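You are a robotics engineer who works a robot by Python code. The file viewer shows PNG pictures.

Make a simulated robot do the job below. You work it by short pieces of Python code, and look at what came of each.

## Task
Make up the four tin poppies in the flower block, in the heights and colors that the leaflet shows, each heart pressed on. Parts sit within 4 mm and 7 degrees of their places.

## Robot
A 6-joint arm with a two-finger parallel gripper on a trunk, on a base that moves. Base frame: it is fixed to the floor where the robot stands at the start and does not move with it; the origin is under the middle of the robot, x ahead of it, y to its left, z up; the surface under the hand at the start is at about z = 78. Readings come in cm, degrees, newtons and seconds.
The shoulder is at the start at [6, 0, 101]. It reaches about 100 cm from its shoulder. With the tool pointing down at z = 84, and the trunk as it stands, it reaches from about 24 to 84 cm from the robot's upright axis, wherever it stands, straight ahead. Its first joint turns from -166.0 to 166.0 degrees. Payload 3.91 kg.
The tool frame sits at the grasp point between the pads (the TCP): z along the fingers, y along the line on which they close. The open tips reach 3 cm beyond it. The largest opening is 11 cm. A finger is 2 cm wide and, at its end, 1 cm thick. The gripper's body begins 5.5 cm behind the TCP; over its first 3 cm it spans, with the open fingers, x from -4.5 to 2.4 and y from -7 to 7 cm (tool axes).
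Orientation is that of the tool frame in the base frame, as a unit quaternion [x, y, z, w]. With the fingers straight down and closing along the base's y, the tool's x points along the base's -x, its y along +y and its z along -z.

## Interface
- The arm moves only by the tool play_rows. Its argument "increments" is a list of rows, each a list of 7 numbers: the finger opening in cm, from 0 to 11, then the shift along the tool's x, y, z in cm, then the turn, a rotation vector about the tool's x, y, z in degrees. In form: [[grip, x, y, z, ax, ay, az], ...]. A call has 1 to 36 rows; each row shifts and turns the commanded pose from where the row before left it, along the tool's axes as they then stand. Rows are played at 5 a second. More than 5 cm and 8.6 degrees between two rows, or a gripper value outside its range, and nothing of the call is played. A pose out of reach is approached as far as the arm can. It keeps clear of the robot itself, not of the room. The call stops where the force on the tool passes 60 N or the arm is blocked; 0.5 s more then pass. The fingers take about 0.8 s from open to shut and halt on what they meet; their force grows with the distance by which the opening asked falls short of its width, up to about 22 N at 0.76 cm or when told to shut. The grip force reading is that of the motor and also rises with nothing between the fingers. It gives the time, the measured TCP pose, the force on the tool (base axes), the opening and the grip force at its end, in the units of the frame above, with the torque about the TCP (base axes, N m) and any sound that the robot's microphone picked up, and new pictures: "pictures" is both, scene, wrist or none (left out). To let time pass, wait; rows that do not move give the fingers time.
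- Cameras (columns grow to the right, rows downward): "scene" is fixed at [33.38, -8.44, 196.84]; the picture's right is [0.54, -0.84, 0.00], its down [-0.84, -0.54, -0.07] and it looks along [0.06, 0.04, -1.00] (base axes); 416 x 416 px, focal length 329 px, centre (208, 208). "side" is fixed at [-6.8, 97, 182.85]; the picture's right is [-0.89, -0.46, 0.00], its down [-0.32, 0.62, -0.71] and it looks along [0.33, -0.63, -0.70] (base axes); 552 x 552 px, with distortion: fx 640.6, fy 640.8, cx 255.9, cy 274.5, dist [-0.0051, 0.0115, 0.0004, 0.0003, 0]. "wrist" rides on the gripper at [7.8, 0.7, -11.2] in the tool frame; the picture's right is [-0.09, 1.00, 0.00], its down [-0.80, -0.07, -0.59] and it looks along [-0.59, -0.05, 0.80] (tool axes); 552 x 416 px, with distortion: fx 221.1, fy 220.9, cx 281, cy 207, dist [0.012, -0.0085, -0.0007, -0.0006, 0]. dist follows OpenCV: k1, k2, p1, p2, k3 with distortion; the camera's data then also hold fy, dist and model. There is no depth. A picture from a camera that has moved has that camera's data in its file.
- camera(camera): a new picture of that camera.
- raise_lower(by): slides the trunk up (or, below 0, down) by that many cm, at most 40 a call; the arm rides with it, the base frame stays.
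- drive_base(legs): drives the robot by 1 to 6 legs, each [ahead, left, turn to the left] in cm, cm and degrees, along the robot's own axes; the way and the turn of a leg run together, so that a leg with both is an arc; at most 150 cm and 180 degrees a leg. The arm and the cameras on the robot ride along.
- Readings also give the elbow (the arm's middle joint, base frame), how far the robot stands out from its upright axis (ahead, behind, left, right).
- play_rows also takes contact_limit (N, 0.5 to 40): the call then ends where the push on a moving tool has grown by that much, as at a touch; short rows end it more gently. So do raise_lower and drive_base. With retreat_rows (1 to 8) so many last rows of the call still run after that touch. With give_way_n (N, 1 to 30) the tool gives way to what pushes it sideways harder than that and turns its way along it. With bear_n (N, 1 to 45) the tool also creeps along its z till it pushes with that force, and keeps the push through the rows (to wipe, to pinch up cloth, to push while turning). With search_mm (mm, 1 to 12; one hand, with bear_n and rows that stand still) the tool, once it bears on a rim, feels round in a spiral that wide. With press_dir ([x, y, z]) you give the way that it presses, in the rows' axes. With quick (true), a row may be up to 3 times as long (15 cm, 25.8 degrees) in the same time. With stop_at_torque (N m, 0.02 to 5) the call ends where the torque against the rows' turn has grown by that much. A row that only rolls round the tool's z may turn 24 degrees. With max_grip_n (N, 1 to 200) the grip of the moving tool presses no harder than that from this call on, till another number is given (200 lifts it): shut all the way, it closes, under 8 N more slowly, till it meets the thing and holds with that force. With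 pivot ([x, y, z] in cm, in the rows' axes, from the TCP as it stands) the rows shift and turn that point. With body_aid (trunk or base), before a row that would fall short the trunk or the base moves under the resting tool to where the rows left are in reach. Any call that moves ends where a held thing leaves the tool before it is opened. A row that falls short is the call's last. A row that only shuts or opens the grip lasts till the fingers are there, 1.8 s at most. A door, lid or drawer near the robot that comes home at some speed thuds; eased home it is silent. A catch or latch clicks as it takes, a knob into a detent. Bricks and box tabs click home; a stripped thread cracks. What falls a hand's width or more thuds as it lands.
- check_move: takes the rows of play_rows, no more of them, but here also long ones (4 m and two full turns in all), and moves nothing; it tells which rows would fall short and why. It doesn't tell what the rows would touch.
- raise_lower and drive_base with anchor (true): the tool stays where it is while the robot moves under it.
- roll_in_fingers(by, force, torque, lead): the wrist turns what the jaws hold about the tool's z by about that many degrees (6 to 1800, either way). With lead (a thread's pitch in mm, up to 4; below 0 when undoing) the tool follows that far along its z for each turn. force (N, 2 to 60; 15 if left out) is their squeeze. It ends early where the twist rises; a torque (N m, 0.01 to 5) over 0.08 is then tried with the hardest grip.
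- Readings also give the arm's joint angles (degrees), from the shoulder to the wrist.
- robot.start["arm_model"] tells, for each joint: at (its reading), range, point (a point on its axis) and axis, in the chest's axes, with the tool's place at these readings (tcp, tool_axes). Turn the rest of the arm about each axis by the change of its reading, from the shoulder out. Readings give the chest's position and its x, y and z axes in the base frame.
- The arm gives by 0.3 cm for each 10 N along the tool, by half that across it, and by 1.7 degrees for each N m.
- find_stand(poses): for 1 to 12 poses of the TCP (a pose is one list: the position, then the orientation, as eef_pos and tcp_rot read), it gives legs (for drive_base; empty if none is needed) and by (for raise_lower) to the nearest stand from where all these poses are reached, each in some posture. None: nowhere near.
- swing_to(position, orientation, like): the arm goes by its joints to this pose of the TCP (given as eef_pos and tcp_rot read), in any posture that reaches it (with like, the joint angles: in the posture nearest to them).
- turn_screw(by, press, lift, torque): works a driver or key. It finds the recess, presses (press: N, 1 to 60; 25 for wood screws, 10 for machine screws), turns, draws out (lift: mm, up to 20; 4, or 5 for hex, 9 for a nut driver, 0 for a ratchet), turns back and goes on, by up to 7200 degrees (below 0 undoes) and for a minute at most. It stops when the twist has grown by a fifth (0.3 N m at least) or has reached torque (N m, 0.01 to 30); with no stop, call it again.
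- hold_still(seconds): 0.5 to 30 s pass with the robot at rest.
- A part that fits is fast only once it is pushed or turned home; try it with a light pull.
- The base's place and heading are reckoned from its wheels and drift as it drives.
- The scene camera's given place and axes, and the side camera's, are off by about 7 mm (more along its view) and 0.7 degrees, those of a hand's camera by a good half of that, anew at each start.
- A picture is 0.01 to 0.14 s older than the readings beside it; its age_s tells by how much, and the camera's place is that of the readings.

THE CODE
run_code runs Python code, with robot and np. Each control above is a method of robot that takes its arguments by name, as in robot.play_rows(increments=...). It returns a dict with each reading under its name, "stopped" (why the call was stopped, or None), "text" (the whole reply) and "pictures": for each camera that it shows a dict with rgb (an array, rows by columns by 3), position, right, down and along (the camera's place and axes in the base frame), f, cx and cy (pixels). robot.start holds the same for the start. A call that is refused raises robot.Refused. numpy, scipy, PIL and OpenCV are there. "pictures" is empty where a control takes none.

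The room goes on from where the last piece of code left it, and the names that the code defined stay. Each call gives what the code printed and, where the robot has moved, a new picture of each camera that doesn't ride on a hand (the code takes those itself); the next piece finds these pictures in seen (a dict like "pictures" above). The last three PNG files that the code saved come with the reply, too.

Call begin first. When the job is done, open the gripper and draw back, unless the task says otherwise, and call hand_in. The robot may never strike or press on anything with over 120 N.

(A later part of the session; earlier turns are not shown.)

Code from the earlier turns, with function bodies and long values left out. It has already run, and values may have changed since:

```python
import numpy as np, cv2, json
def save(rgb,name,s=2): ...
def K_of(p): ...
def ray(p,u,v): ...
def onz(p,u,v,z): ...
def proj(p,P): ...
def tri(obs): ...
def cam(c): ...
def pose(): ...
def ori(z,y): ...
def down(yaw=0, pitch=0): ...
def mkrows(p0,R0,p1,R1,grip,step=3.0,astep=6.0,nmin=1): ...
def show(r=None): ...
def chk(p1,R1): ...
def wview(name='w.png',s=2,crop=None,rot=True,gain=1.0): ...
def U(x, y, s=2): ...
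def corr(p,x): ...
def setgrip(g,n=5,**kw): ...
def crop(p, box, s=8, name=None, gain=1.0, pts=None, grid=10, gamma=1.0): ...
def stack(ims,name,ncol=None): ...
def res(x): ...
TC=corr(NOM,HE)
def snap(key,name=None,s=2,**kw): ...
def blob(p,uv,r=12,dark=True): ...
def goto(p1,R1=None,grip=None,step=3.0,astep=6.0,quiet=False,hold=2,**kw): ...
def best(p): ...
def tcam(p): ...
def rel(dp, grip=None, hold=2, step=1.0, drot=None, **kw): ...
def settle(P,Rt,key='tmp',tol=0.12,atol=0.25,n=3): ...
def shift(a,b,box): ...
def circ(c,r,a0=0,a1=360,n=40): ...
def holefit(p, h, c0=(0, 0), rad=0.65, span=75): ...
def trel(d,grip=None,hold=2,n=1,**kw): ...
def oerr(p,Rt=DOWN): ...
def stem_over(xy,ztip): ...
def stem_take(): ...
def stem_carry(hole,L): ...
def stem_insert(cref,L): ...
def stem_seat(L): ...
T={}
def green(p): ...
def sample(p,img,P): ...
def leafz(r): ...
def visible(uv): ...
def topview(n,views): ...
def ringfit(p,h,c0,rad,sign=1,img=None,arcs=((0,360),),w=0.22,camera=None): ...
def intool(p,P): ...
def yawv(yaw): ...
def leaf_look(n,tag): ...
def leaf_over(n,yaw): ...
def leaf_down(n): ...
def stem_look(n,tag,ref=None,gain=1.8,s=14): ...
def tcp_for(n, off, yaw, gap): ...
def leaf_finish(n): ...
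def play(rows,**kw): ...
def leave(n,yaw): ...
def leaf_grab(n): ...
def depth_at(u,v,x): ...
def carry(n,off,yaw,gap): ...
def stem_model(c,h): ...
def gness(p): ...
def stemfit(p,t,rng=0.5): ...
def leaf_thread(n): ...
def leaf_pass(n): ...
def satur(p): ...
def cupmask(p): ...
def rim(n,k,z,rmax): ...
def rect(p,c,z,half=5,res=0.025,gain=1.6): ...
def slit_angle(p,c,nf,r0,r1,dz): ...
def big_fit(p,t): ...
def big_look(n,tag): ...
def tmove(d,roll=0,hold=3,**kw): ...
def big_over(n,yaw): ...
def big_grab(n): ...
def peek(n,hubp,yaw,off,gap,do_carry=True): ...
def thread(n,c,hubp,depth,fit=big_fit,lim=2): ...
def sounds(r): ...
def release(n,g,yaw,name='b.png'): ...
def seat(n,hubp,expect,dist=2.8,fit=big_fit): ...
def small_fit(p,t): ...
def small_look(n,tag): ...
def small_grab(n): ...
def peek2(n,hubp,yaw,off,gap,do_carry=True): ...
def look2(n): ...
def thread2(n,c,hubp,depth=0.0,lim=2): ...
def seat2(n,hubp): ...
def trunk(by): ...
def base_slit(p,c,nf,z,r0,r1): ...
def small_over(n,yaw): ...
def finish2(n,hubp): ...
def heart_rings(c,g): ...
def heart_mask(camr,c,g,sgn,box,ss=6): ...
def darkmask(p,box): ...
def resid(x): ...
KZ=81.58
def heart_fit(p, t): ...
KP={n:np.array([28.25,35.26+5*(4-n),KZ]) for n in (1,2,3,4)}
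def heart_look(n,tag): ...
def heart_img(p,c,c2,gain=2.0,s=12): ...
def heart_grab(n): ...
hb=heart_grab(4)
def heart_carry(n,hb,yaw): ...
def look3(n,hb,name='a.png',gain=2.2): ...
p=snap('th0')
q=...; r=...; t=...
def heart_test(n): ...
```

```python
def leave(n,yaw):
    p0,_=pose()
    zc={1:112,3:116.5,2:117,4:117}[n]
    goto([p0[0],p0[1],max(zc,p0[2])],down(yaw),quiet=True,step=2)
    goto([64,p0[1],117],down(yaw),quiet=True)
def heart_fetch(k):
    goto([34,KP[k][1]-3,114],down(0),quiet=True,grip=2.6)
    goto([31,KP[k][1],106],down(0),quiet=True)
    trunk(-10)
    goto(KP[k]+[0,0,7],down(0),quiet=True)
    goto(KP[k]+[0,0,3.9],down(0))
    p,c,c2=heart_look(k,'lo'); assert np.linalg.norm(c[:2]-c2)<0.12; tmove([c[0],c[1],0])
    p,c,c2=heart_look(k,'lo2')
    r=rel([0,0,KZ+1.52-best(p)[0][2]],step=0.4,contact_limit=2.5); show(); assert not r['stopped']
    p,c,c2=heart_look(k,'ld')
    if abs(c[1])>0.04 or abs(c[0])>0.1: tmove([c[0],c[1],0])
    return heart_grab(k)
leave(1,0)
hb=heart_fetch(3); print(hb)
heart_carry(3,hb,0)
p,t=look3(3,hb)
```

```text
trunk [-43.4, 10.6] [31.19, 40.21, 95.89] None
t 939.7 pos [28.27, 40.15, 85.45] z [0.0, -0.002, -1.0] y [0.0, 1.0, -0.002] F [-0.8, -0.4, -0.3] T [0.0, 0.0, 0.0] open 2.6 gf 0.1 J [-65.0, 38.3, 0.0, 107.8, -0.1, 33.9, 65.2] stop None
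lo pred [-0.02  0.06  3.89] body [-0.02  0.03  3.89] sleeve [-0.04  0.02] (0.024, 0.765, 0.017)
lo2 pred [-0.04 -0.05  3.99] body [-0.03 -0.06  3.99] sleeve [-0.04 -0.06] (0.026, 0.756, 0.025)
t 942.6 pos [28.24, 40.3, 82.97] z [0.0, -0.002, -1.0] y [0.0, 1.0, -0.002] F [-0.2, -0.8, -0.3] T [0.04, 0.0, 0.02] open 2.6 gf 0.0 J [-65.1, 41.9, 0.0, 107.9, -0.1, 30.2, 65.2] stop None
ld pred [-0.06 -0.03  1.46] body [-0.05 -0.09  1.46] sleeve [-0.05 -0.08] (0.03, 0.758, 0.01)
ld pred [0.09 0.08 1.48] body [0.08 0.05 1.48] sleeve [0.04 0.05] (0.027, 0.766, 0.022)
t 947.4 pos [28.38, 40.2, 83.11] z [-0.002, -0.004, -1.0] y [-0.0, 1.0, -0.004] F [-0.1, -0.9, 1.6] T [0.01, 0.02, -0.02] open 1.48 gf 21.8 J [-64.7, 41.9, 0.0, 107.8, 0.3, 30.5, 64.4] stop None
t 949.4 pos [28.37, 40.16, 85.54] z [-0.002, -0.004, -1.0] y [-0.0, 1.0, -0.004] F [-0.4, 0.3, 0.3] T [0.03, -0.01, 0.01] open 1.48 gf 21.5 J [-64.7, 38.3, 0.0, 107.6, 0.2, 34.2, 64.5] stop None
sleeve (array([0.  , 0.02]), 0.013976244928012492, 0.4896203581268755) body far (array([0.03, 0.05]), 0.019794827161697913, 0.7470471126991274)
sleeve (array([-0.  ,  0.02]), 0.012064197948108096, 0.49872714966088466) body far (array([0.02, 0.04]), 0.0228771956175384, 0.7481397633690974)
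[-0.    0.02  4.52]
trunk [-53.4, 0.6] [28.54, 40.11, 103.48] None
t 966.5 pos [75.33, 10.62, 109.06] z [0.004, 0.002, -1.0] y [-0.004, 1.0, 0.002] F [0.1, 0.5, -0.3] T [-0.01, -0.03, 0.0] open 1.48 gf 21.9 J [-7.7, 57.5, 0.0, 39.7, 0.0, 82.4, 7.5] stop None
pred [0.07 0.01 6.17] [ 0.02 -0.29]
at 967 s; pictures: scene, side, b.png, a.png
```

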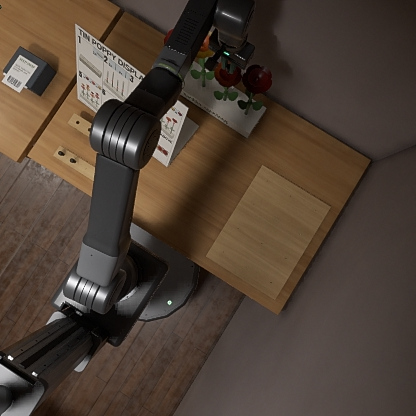

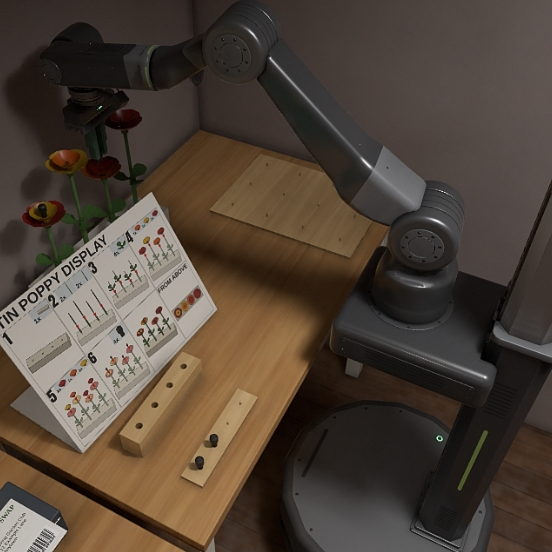

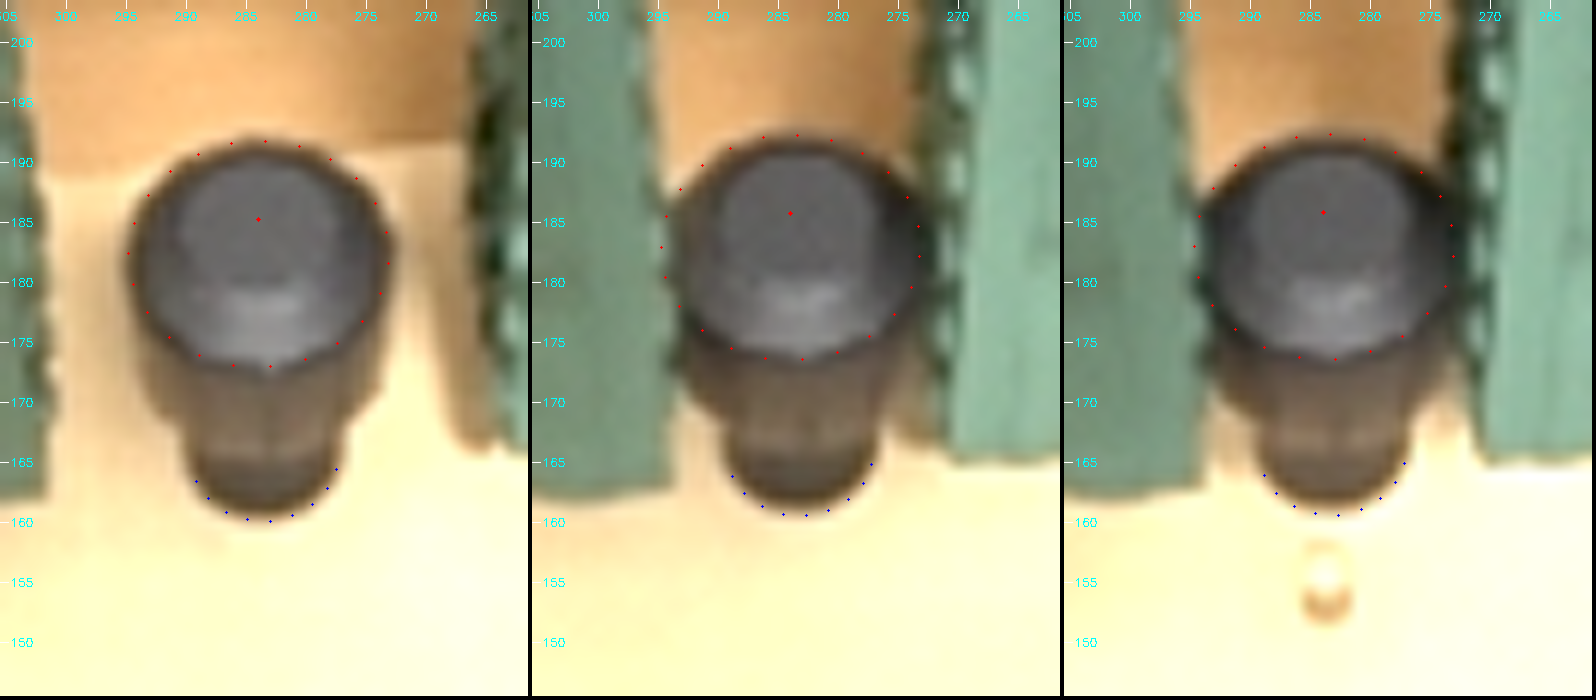

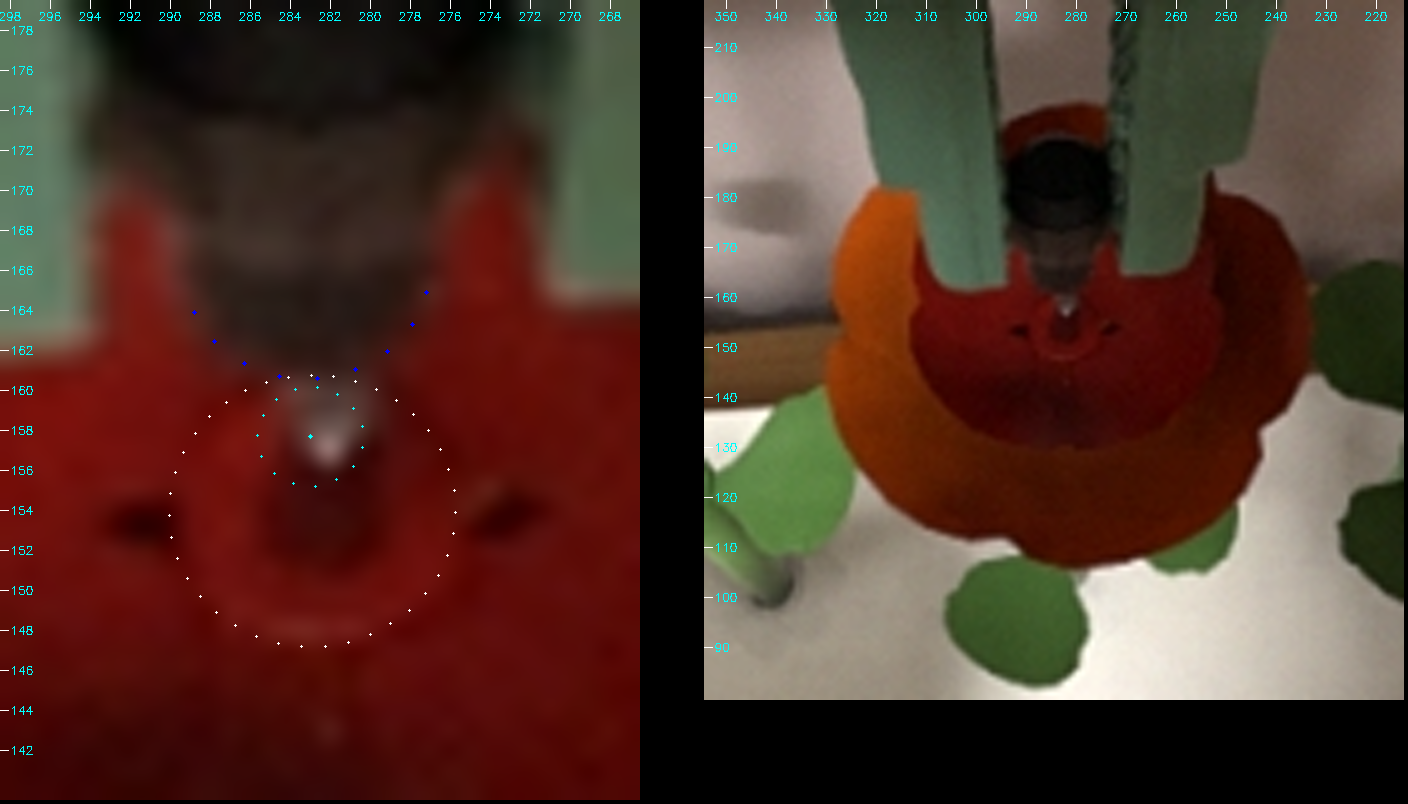

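```python
def heart_press(n,d):
    trel([d[0],d[1],0],hold=3)
    p=snap('th0'); t=intool(p,T[n]); print(t)
    r=rel([0,0,-(t[2]-hb[2]+0.65)],step=0.1,contact_limit=3); show()
    q=snap('th1'); ent=hb[2]-intool(q,T[n])[2]; print('entered by',ent); heard=r.get('heard')
    ims=[p,q]
    if ent>0.4:
        for lim in (4,10):
            r=rel([0,0,-0.9],step=0.05,contact_limit=lim,hold=0); show(); heard=heard or r.get('heard')
            q=snap('th2'); print('entered by',hb[2]-intool(q,T[n])[2])
        ims.append(q)
    stack([crop(a,(258,135,308,200),9,gain=2.4,grid=5,pts=[(proj(TC,circ(hb,.49,-70,70,n=9)),(0,0,255),1)]) for a in ims],'a.png')
    return heard
h=heart_press(3,[0,-0.06]); print(h)
if h=='snap': heart_test(3)
```

```text
[0.09 0.01 6.14]
t 972.6 pos [75.5, 10.67, 106.84] z [0.004, 0.002, -1.0] y [-0.006, 1.0, 0.002] F [-0.3, 0.3, 0.0] T [-0.02, -0.02, 0.03] open 1.48 gf 22.2 J [-7.7, 58.6, 0.0, 41.3, 0.0, 79.8, 7.5] stop None
entered by 0.6044698874892807
EXTRA {'heard': 'snap'}
t 975.2 pos [75.27, 10.62, 106.63] z [0.002, 0.002, -1.0] y [-0.006, 1.0, 0.002] F [-0.6, 0.1, 1.5] T [-0.06, 0.06, -0.01] open 1.48 gf 22.0 J [-7.7, 58.8, 0.0, 41.3, -0.1, 79.6, 7.5] stop stopped in row 10: the force on the tool changed by as much as was asked; the commanded pose now lies on the row's line, as far along as the tool got
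entered by 0.7811106493606221
t 978.0 pos [75.29, 10.64, 106.63] z [0.002, 0.002, -1.0] y [-0.006, 1.0, 0.002] F [-0.2, -0.4, 0.2] T [-0.03, 0.04, -0.01] open 1.48 gf 21.6 J [-7.7, 58.8, 0.0, 41.3, 0.0, 79.6, 7.5] stop stopped in row 12: the force on the tool changed by as much as was asked; the commanded pose now lies on the row's line, as far along as the tool got
entered by 0.7788521127696786
snap
t 979.6 pos [75.38, 10.7, 106.97] z [0.002, 0.002, -1.0] y [-0.006, 1.0, 0.002] F [-0.2, -0.7, -0.3] T [-0.02, -0.01, 0.0] open 1.48 gf 22.1 J [-7.7, 58.5, 0.0, 41.1, 0.0, 80.1, 7.5] stop None
cup shift px on pull [ 0.01 -0.02]
t 982.5 pos [75.2, 10.66, 106.53] z [0.002, 0.002, -1.0] y [-0.006, 1.0, 0.002] F [-0.3, 0.1, 0.4] T [-0.04, 0.0, -0.02] open 1.48 gf 21.8 J [-7.7, 58.8, 0.0, 41.4, 0.0, 79.5, 7.5] stop stopped in row 12: the force on the tool changed by as much as was asked; the commanded pose now lies on the row's line, as far along as the tool got
entered by 0.8558825467047071
t 986.3 pos [75.31, 10.72, 110.63] z [0.002, 0.002, -1.0] y [-0.006, 1.0, 0.002] F [-0.2, -1.1, -0.2] T [-0.03, 0.0, -0.01] open 2.28 gf 0.1 J [-7.8, 56.9, 0.0, 38.4, 0.0, 84.3, 7.6] stop None
at 986 s; pictures: scene, side, a.png, c.png
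```

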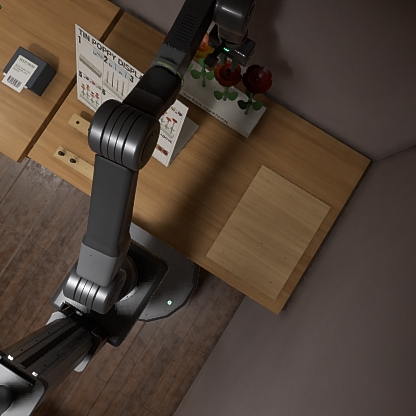

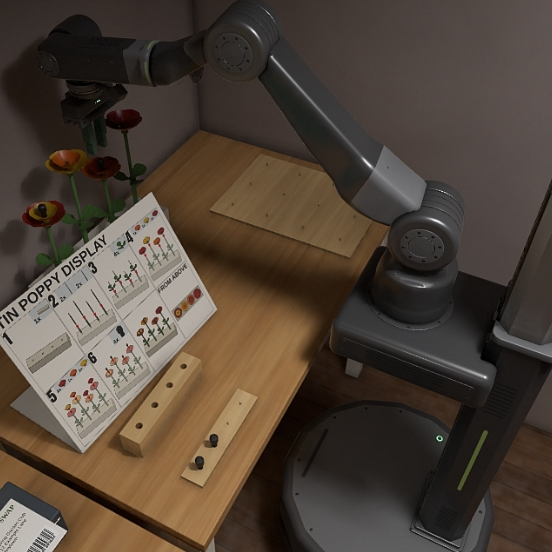

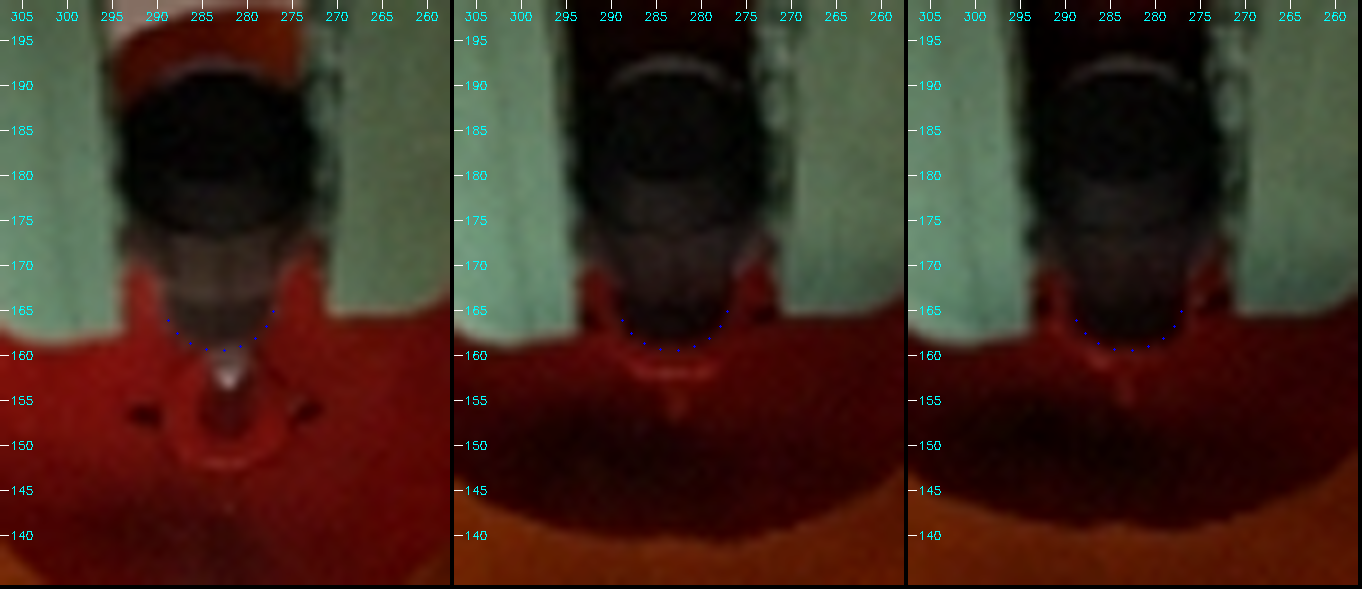

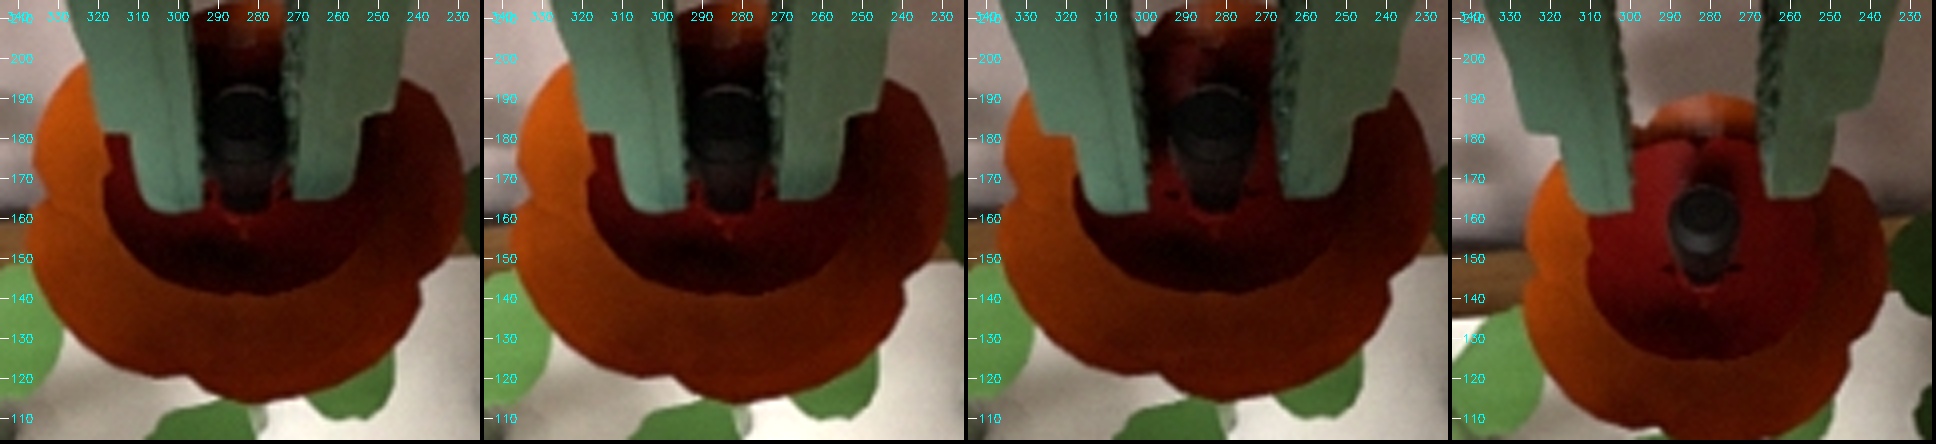

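```python
leave(3,0)
hb=heart_fetch(2); print(hb)
heart_carry(2,hb,0)
rel([0,0,-0.6])
p,t=look3(2,hb)
```

```text
trunk [-43.4, 10.6] [31.05, 45.15, 96.14] None
t 998.9 pos [28.34, 45.18, 85.55] z [-0.004, -0.002, -1.0] y [0.004, 1.0, -0.002] F [-0.1, 0.5, -0.1] T [-0.02, 0.0, -0.01] open 2.58 gf 0.0 J [-67.8, 41.4, 0.0, 100.3, 0.0, 38.4, 68.0] stop None
lo pred [0.03 0.01 3.94] body [ 0.04 -0.03  3.94] sleeve [ 0.02 -0.03] (0.027, 0.762, 0.014)
lo2 pred [ 0.03 -0.    3.95] body [ 0.03 -0.05  3.95] sleeve [ 0.02 -0.05] (0.026, 0.764, 0.014)
t 1001.7 pos [28.31, 45.36, 82.92] z [-0.004, -0.002, -1.0] y [0.004, 1.0, -0.002] F [0.1, -0.2, 0.9] T [0.04, 0.02, 0.01] open 2.58 gf 0.0 J [-67.9, 44.5, 0.0, 100.8, 0.0, 34.8, 68.2] stop None
ld pred [ 0.05 -0.02  1.41] body [-0.06  0.01  1.41] sleeve [-0.1   0.01] (0.023, 0.764, 0.01)
ld pred [ 0.05 -0.02  1.41] body [-0.06  0.01  1.41] sleeve [-0.1   0.01] (0.022, 0.765, 0.011)
t 1005.4 pos [28.18, 45.27, 83.01] z [-0.002, -0.008, -1.0] y [0.004, 1.0, -0.008] F [0.1, 0.4, 2.4] T [0.0, 0.02, -0.01] open 1.48 gf 22.2 J [-67.9, 44.6, 0.0, 100.5, -0.1, 35.3, 68.2] stop None
t 1007.4 pos [28.25, 45.25, 85.72] z [-0.002, -0.008, -1.0] y [0.004, 1.0, -0.008] F [0.0, 0.5, 0.1] T [0.0, 0.02, -0.05] open 1.48 gf 21.6 J [-67.9, 41.4, 0.0, 100.1, -0.1, 38.9, 68.3] stop None
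sleeve (array([-0.05,  0.02]), 0.01166996271564868, 0.49034598475363084) body far (array([-0.  ,  0.03]), 0.01929296090617586, 0.7552455265113995)
sleeve (array([-0.06,  0.02]), 0.012969009680179737, 0.49117109194560343) body far (array([-0.01,  0.04]), 0.025035492689015695, 0.7613160491279144)
[-0.06  0.02  4.48]
trunk [-53.4, 0.6] [28.29, 45.32, 103.46] None
t 1025.7 pos [75.42, 19.7, 116.6] z [-0.002, 0.002, -1.0] y [-0.002, 1.0, 0.002] F [0.7, -0.7, 0.2] T [0.03, 0.03, -0.02] open 1.48 gf 22.2 J [-14.9, 57.7, 0.0, 27.3, 0.1, 94.9, 14.8] stop None
pred [-0.14 -0.11  6.09] [0.1  0.15]
at 1026 s; pictures: scene, side, b.png, a.png
```

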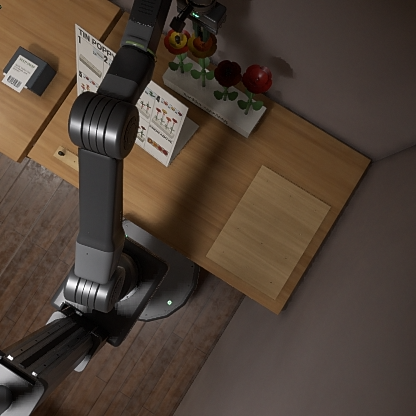

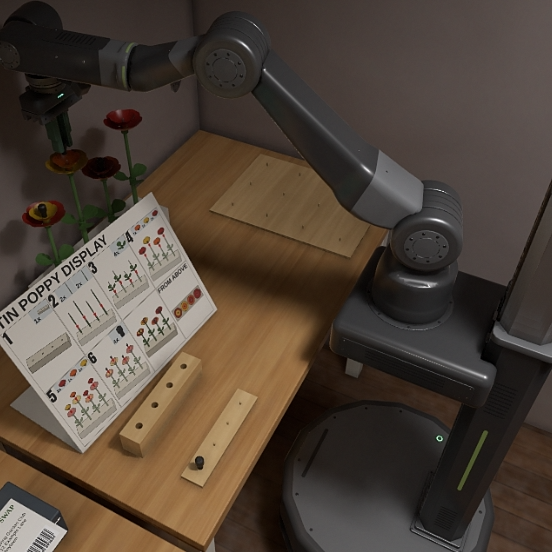

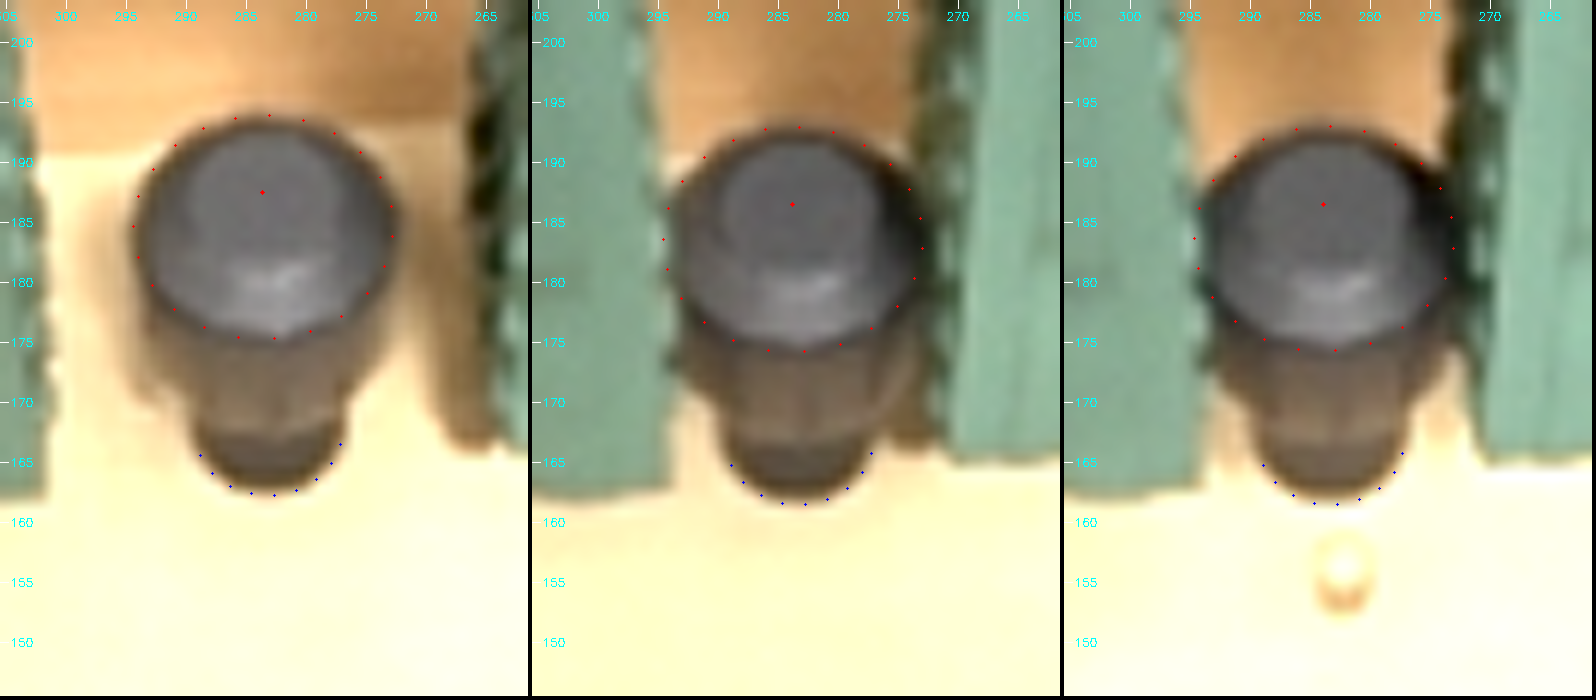

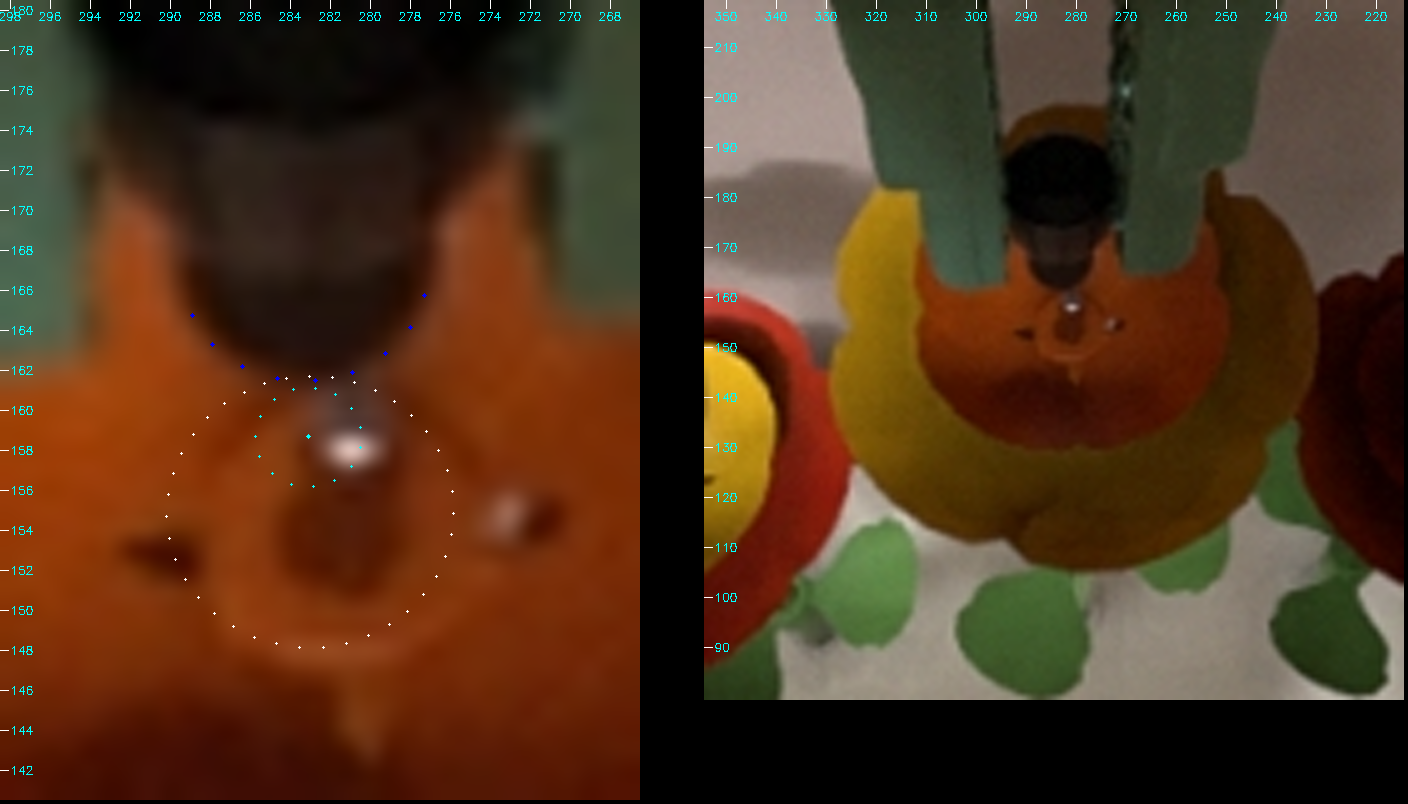

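```python
h=heart_press(2,[0.02,-0.18]); print(h)
if h=='snap': heart_test(2)
```

```text
[-0.03  0.07  6.07]
t 1032.4 pos [75.75, 19.53, 113.57] z [-0.004, 0.002, -1.0] y [-0.002, 1.0, 0.002] F [-0.2, 0.2, 0.5] T [0.01, -0.02, -0.01] open 1.48 gf 22.1 J [-14.8, 58.3, 0.0, 30.9, 0.1, 90.8, 14.7] stop None
entered by 0.8112622222214783
EXTRA {'heard': 'snap'}
t 1034.4 pos [75.54, 19.53, 113.65] z [-0.004, 0.002, -1.0] y [-0.002, 1.0, 0.002] F [0.1, -0.3, 0.8] T [-0.03, 0.01, 0.01] open 1.48 gf 22.5 J [-14.8, 58.3, 0.0, 30.9, 0.1, 90.8, 14.7] stop stopped in row 7: the force on the tool changed by as much as was asked; the commanded pose now lies on the row's line, as far along as the tool got
entered by 0.7991606235970696
t 1037.3 pos [75.52, 19.55, 113.65] z [-0.004, 0.002, -1.0] y [-0.002, 1.0, 0.002] F [0.0, 0.1, 0.4] T [-0.04, -0.03, -0.01] open 1.48 gf 22.6 J [-14.8, 58.3, 0.0, 30.9, 0.1, 90.7, 14.7] stop stopped in row 12: the force on the tool changed by as much as was asked; the commanded pose now lies on the row's line, as far along as the tool got
entered by 0.7975721809341949
snap
t 1038.9 pos [75.57, 19.56, 113.98] z [-0.004, 0.002, -1.0] y [-0.002, 1.0, 0.002] F [0.2, 0.2, -1.1] T [0.01, 0.02, -0.03] open 1.48 gf 22.5 J [-14.8, 58.2, 0.0, 30.4, 0.1, 91.4, 14.7] stop None
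cup shift px on pull [0.01 0.05]
t 1041.6 pos [75.63, 19.51, 113.56] z [-0.004, 0.002, -1.0] y [-0.002, 1.0, 0.002] F [-1.1, 0.4, 1.0] T [0.0, 0.05, 0.0] open 1.48 gf 22.4 J [-14.7, 58.4, 0.0, 30.7, 0.2, 90.9, 14.6] stop stopped in row 11: the force on the tool changed by as much as was asked; the commanded pose now lies on the row's line, as far along as the tool got
entered by 0.7894651007282203
t 1045.4 pos [75.57, 19.57, 117.4] z [-0.002, 0.002, -1.0] y [-0.002, 1.0, 0.002] F [0.5, -0.5, 0.1] T [-0.01, 0.02, 0.01] open 2.27 gf 0.1 J [-14.8, 57.8, 0.0, 25.6, 0.1, 96.6, 14.7] stop None
at 1045 s; pictures: scene, side, a.png, c.png
```

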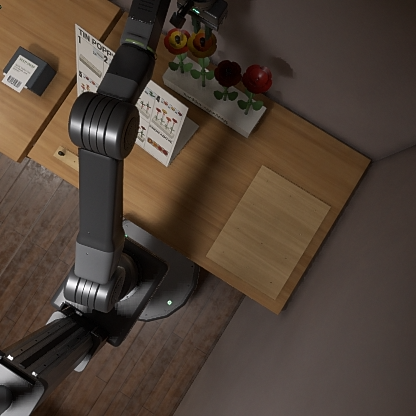

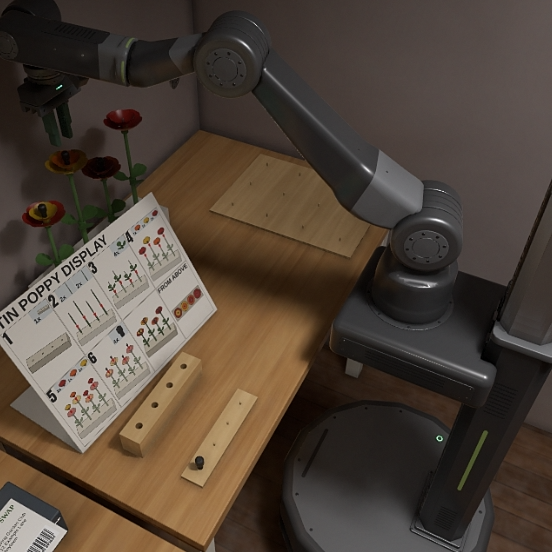

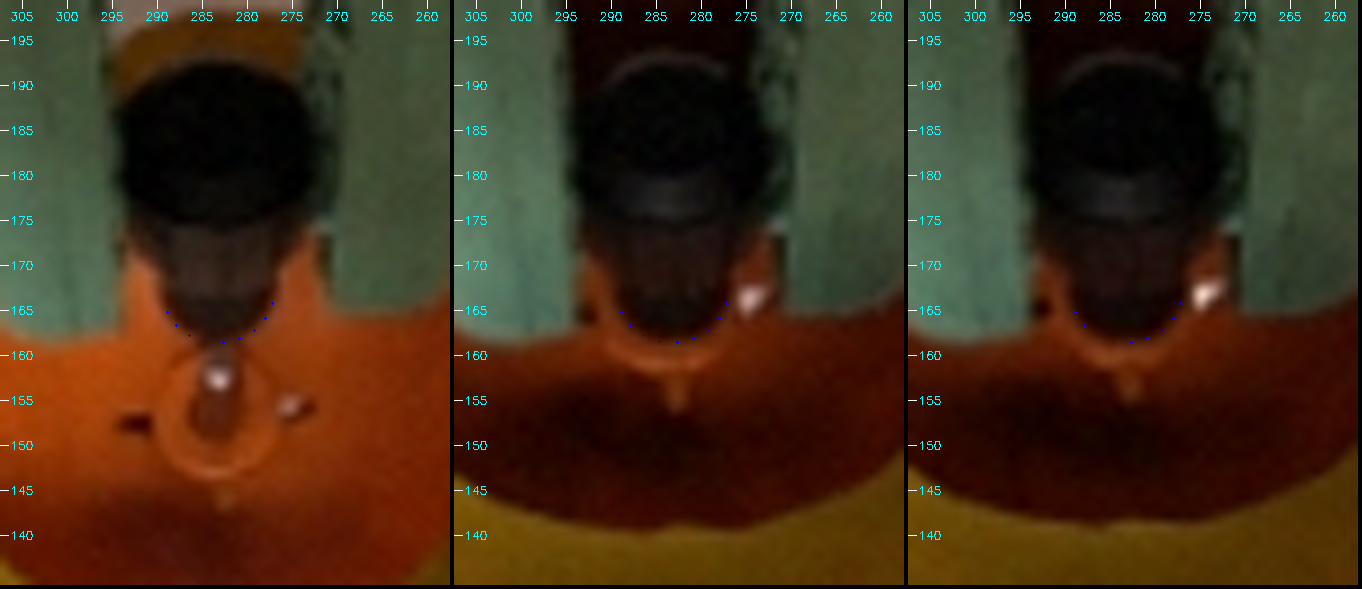

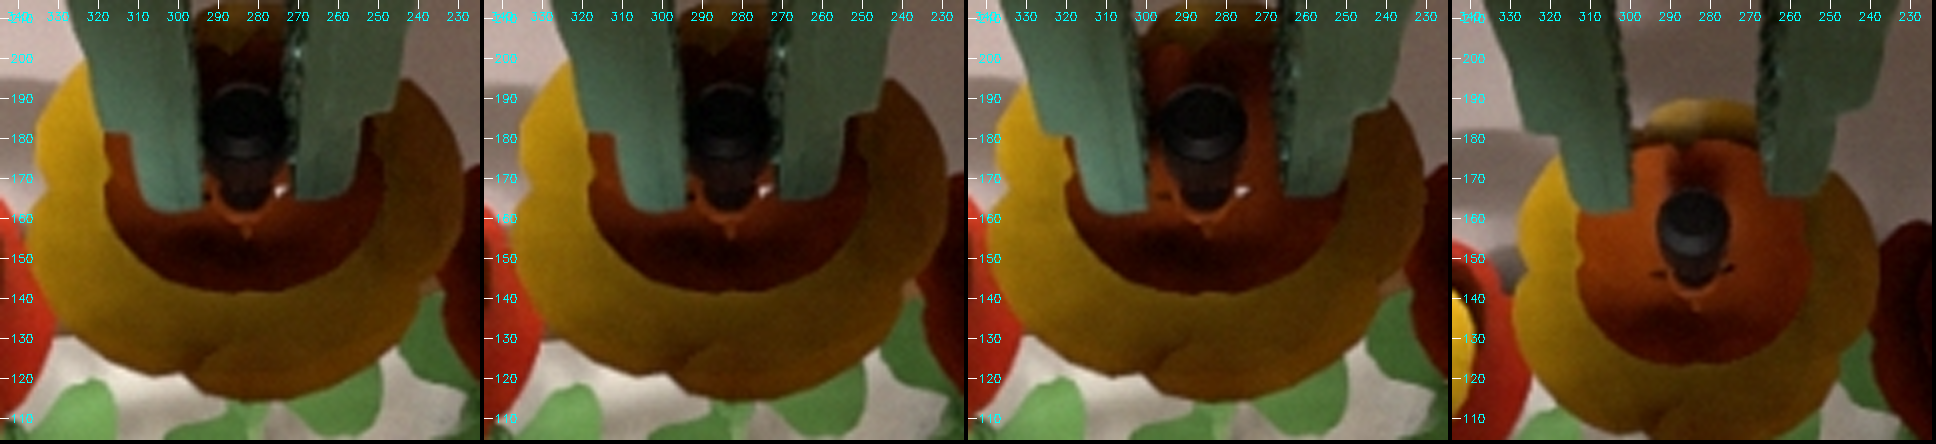

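```python
leave(2,0)
hb=heart_fetch(1); print(hb)
heart_carry(4,hb,0)
rel([0,0,-0.6])
p,t=look3(4,hb,gain=3.2)
```

```text
trunk [-43.4, 10.6] [31.01, 50.28, 96.1] None
t 1056.8 pos [28.2, 50.22, 85.31] z [0.0, -0.004, -1.0] y [-0.006, 1.0, -0.004] F [-0.3, -0.5, 0.1] T [-0.01, 0.0, -0.03] open 2.58 gf 0.0 J [-70.1, 45.2, 0.0, 92.8, 0.0, 42.1, 69.9] stop None
lo pred [-0.02  0.02  3.79] body [0.01 0.03 3.79] sleeve [-0.01  0.03] (0.024, 0.757, 0.014)
lo2 pred [-0.01 -0.02  3.81] body [ 0.01 -0.02  3.81] sleeve [-0.   -0.01] (0.023, 0.758, 0.018)
t 1059.4 pos [28.21, 50.19, 83.35] z [0.0, -0.002, -1.0] y [-0.004, 1.0, -0.002] F [0.0, 0.4, 0.0] T [0.02, 0.02, 0.0] open 2.58 gf 0.1 J [-70.1, 47.6, 0.0, 93.1, 0.0, 39.2, 70.0] stop None
ld pred [-0.04  0.08  1.7 ] body [-0.09  0.02  1.7 ] sleeve [-0.08  0.03] (0.031, 0.765, 0.012)
ld pred [-0.04  0.08  1.7 ] body [-0.09  0.02  1.7 ] sleeve [-0.08  0.03] (0.03, 0.764, 0.011)
t 1063.1 pos [28.2, 50.22, 83.37] z [0.0, -0.006, -1.0] y [-0.004, 1.0, -0.006] F [-0.4, 0.0, 1.6] T [-0.04, -0.01, 0.04] open 1.48 gf 22.3 J [-70.2, 47.7, 0.0, 93.0, -0.2, 39.5, 70.2] stop None
t 1065.1 pos [28.29, 50.34, 85.69] z [0.0, -0.006, -1.0] y [-0.004, 1.0, -0.006] F [0.3, -0.4, 0.1] T [0.0, 0.02, -0.02] open 1.48 gf 22.3 J [-70.2, 44.9, 0.0, 92.6, -0.1, 42.7, 70.0] stop None
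sleeve (array([-0.08,  0.01]), 0.015445436119714509, 0.49643614108625556) body far (array([-0.05,  0.04]), 0.015348249433429474, 0.747219704329359)
sleeve (array([-0.08,  0.01]), 0.012993151130878186, 0.4990146557600933) body far (array([-0.07,  0.01]), 0.016909974445121857, 0.7498609267024532)
[-0.08  0.01  4.75]
trunk [-53.4, 0.6] [28.27, 50.27, 103.77] None
t 1081.5 pos [74.88, 1.93, 116.73] z [-0.002, -0.004, -1.0] y [0.002, 1.0, -0.004] F [0.1, 0.1, -0.1] T [0.0, 0.01, 0.0] open 1.48 gf 22.3 J [-0.5, 55.3, 0.0, 31.5, -0.2, 93.2, 0.7] stop None
pred [-0.13  0.    6.29] [-0.23  0.2 ]
at 1082 s; pictures: scene, side, b.png, a.png
```

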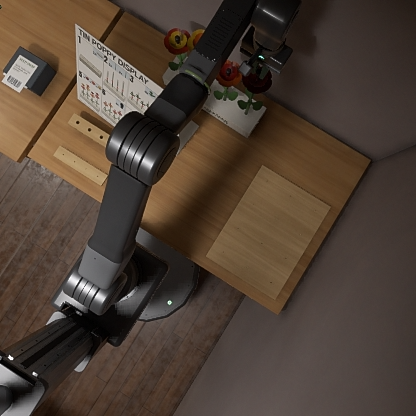

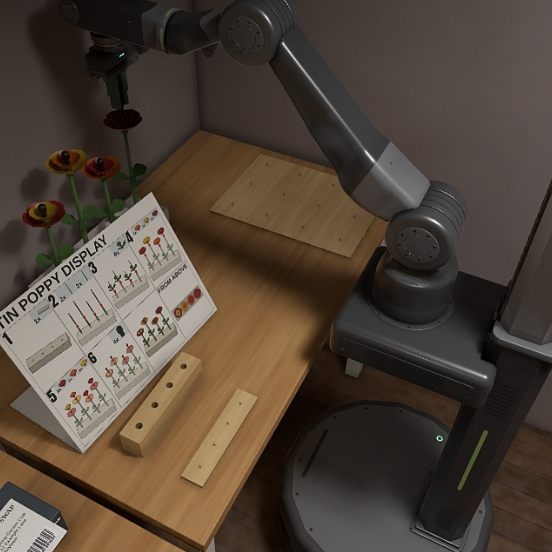

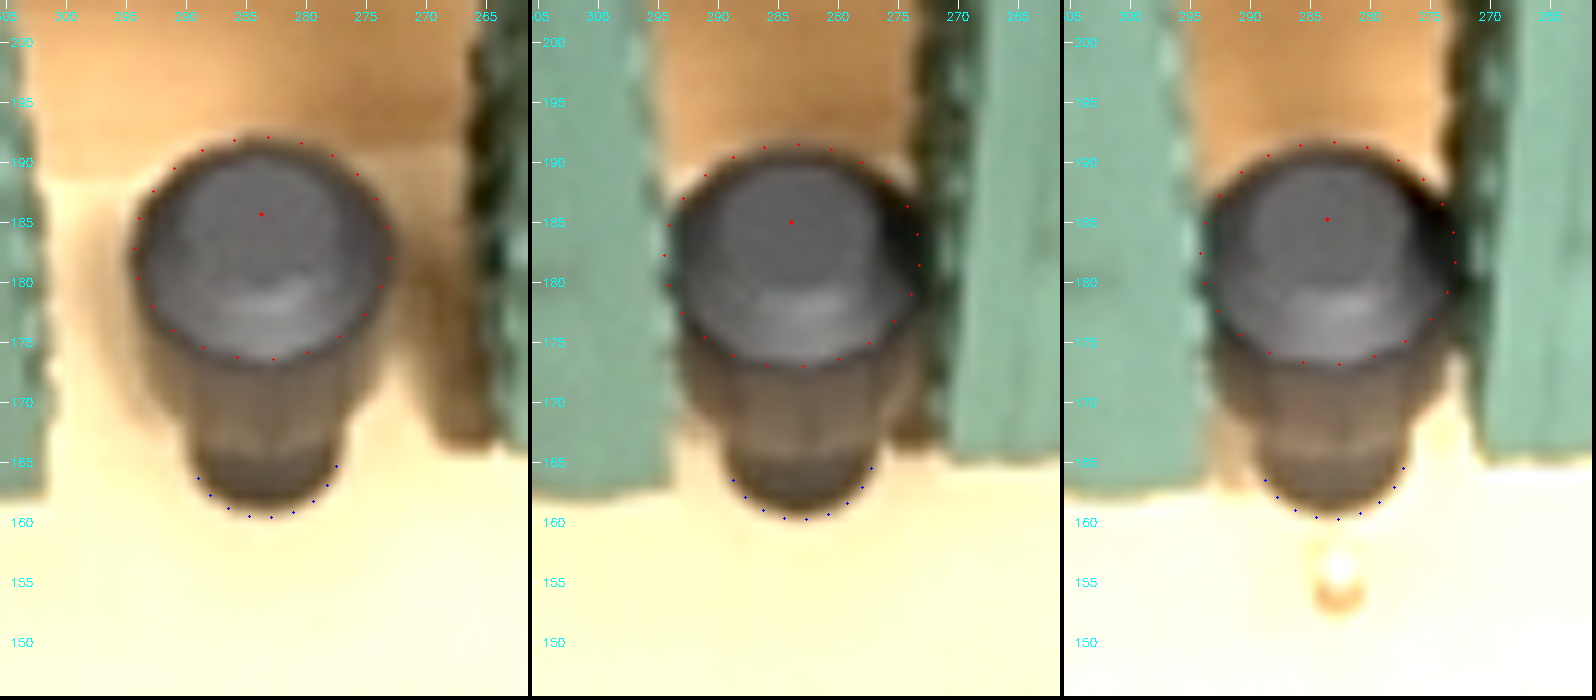

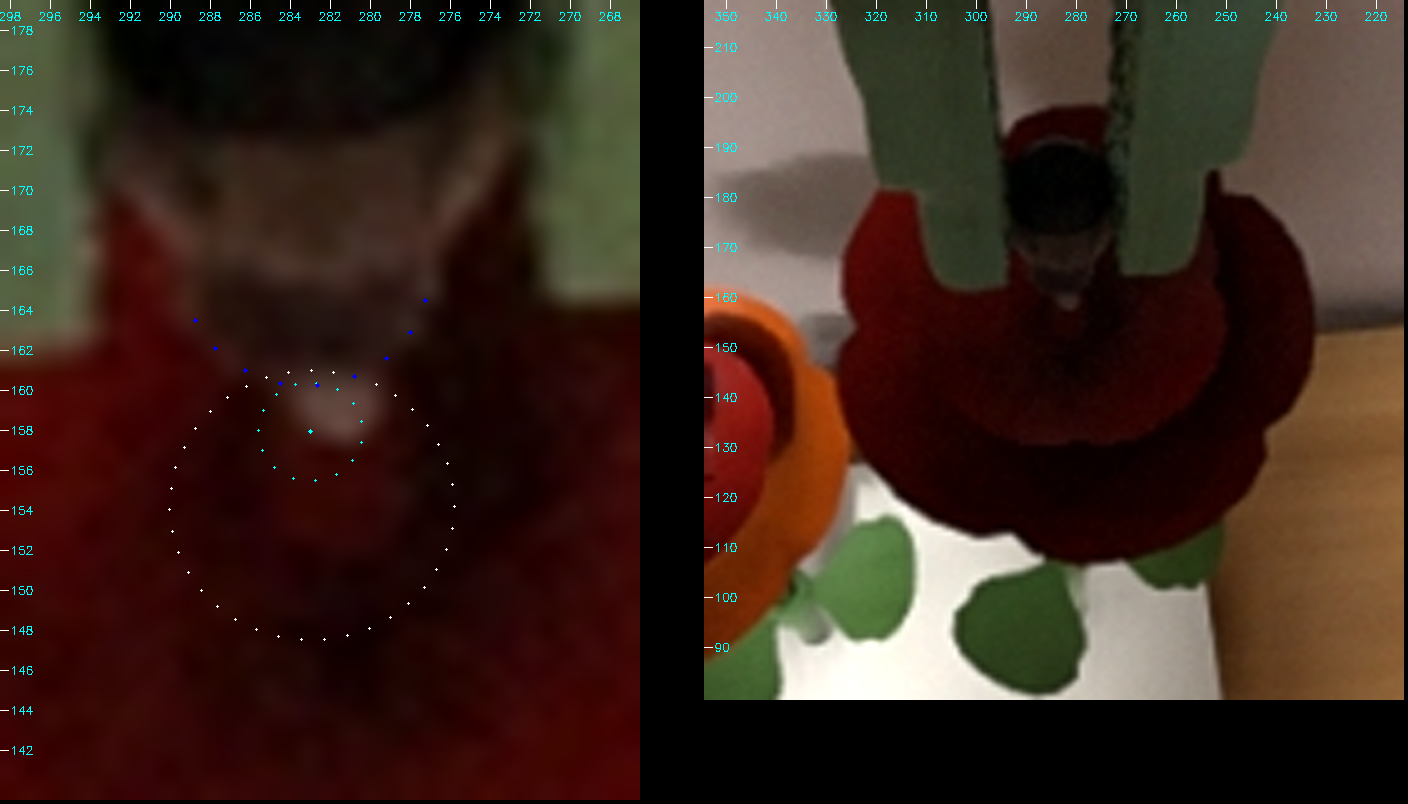

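```python
h=heart_press(4,[-0.02,-0.11])
print(h)
if h=='snap':
    heart_test(4)
```

```text
[-0.01  0.09  6.23]
t 1088.0 pos [74.99, 1.8, 114.12] z [-0.004, -0.004, -1.0] y [0.002, 1.0, -0.004] F [0.5, -0.5, -0.9] T [0.03, -0.02, 0.0] open 1.48 gf 21.7 J [-0.4, 55.9, 0.0, 34.8, -0.2, 89.4, 0.7] stop None
entered by 0.5385748777948836
EXTRA {'heard': 'snap'}
t 1090.8 pos [75.04, 1.68, 113.74] z [-0.002, -0.004, -1.0] y [0.002, 1.0, -0.004] F [0.7, -0.2, 0.6] T [0.01, -0.08, 0.03] open 1.48 gf 22.5 J [-0.4, 55.9, 0.0, 35.2, -0.2, 88.8, 0.6] stop stopped in row 11: the force on the tool changed by as much as was asked; the commanded pose now lies on the row's line, as far along as the tool got
entered by 0.9524547353352562
t 1093.7 pos [75.07, 1.68, 113.74] z [-0.0, -0.004, -1.0] y [0.002, 1.0, -0.004] F [0.8, -0.2, -0.1] T [0.0, -0.01, 0.01] open 1.48 gf 22.3 J [-0.4, 55.9, 0.0, 35.2, -0.2, 88.7, 0.7] stop stopped in row 12: the force on the tool changed by as much as was asked; the commanded pose now lies on the row's line, as far along as the tool got
entered by 0.9509142717035908
snap
t 1095.2 pos [74.97, 1.64, 114.13] z [-0.0, -0.004, -1.0] y [0.002, 1.0, -0.004] F [-0.8, -0.5, -1.9] T [-0.03, 0.04, 0.01] open 1.48 gf 22.0 J [-0.4, 55.8, 0.0, 34.7, -0.2, 89.3, 0.6] stop None
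cup shift px on pull [0.07 0.05]
t 1097.9 pos [75.06, 1.78, 113.7] z [-0.0, -0.004, -1.0] y [0.002, 1.0, -0.004] F [0.2, -0.3, -0.2] T [0.0, -0.02, 0.0] open 1.48 gf 22.2 J [-0.4, 55.8, 0.0, 35.4, -0.2, 88.6, 0.7] stop stopped in row 11: the force on the tool changed by as much as was asked; the commanded pose now lies on the row's line, as far along as the tool got
entered by 0.982378040333677
t 1101.5 pos [74.97, 1.63, 117.62] z [-0.0, -0.004, -1.0] y [0.002, 1.0, -0.004] F [0.8, -0.8, -0.2] T [0.03, 0.01, 0.01] open 2.29 gf 0.0 J [-0.4, 55.2, 0.0, 30.4, -0.2, 94.3, 0.6] stop None
at 1102 s; pictures: scene, side, a.png, c.png
```

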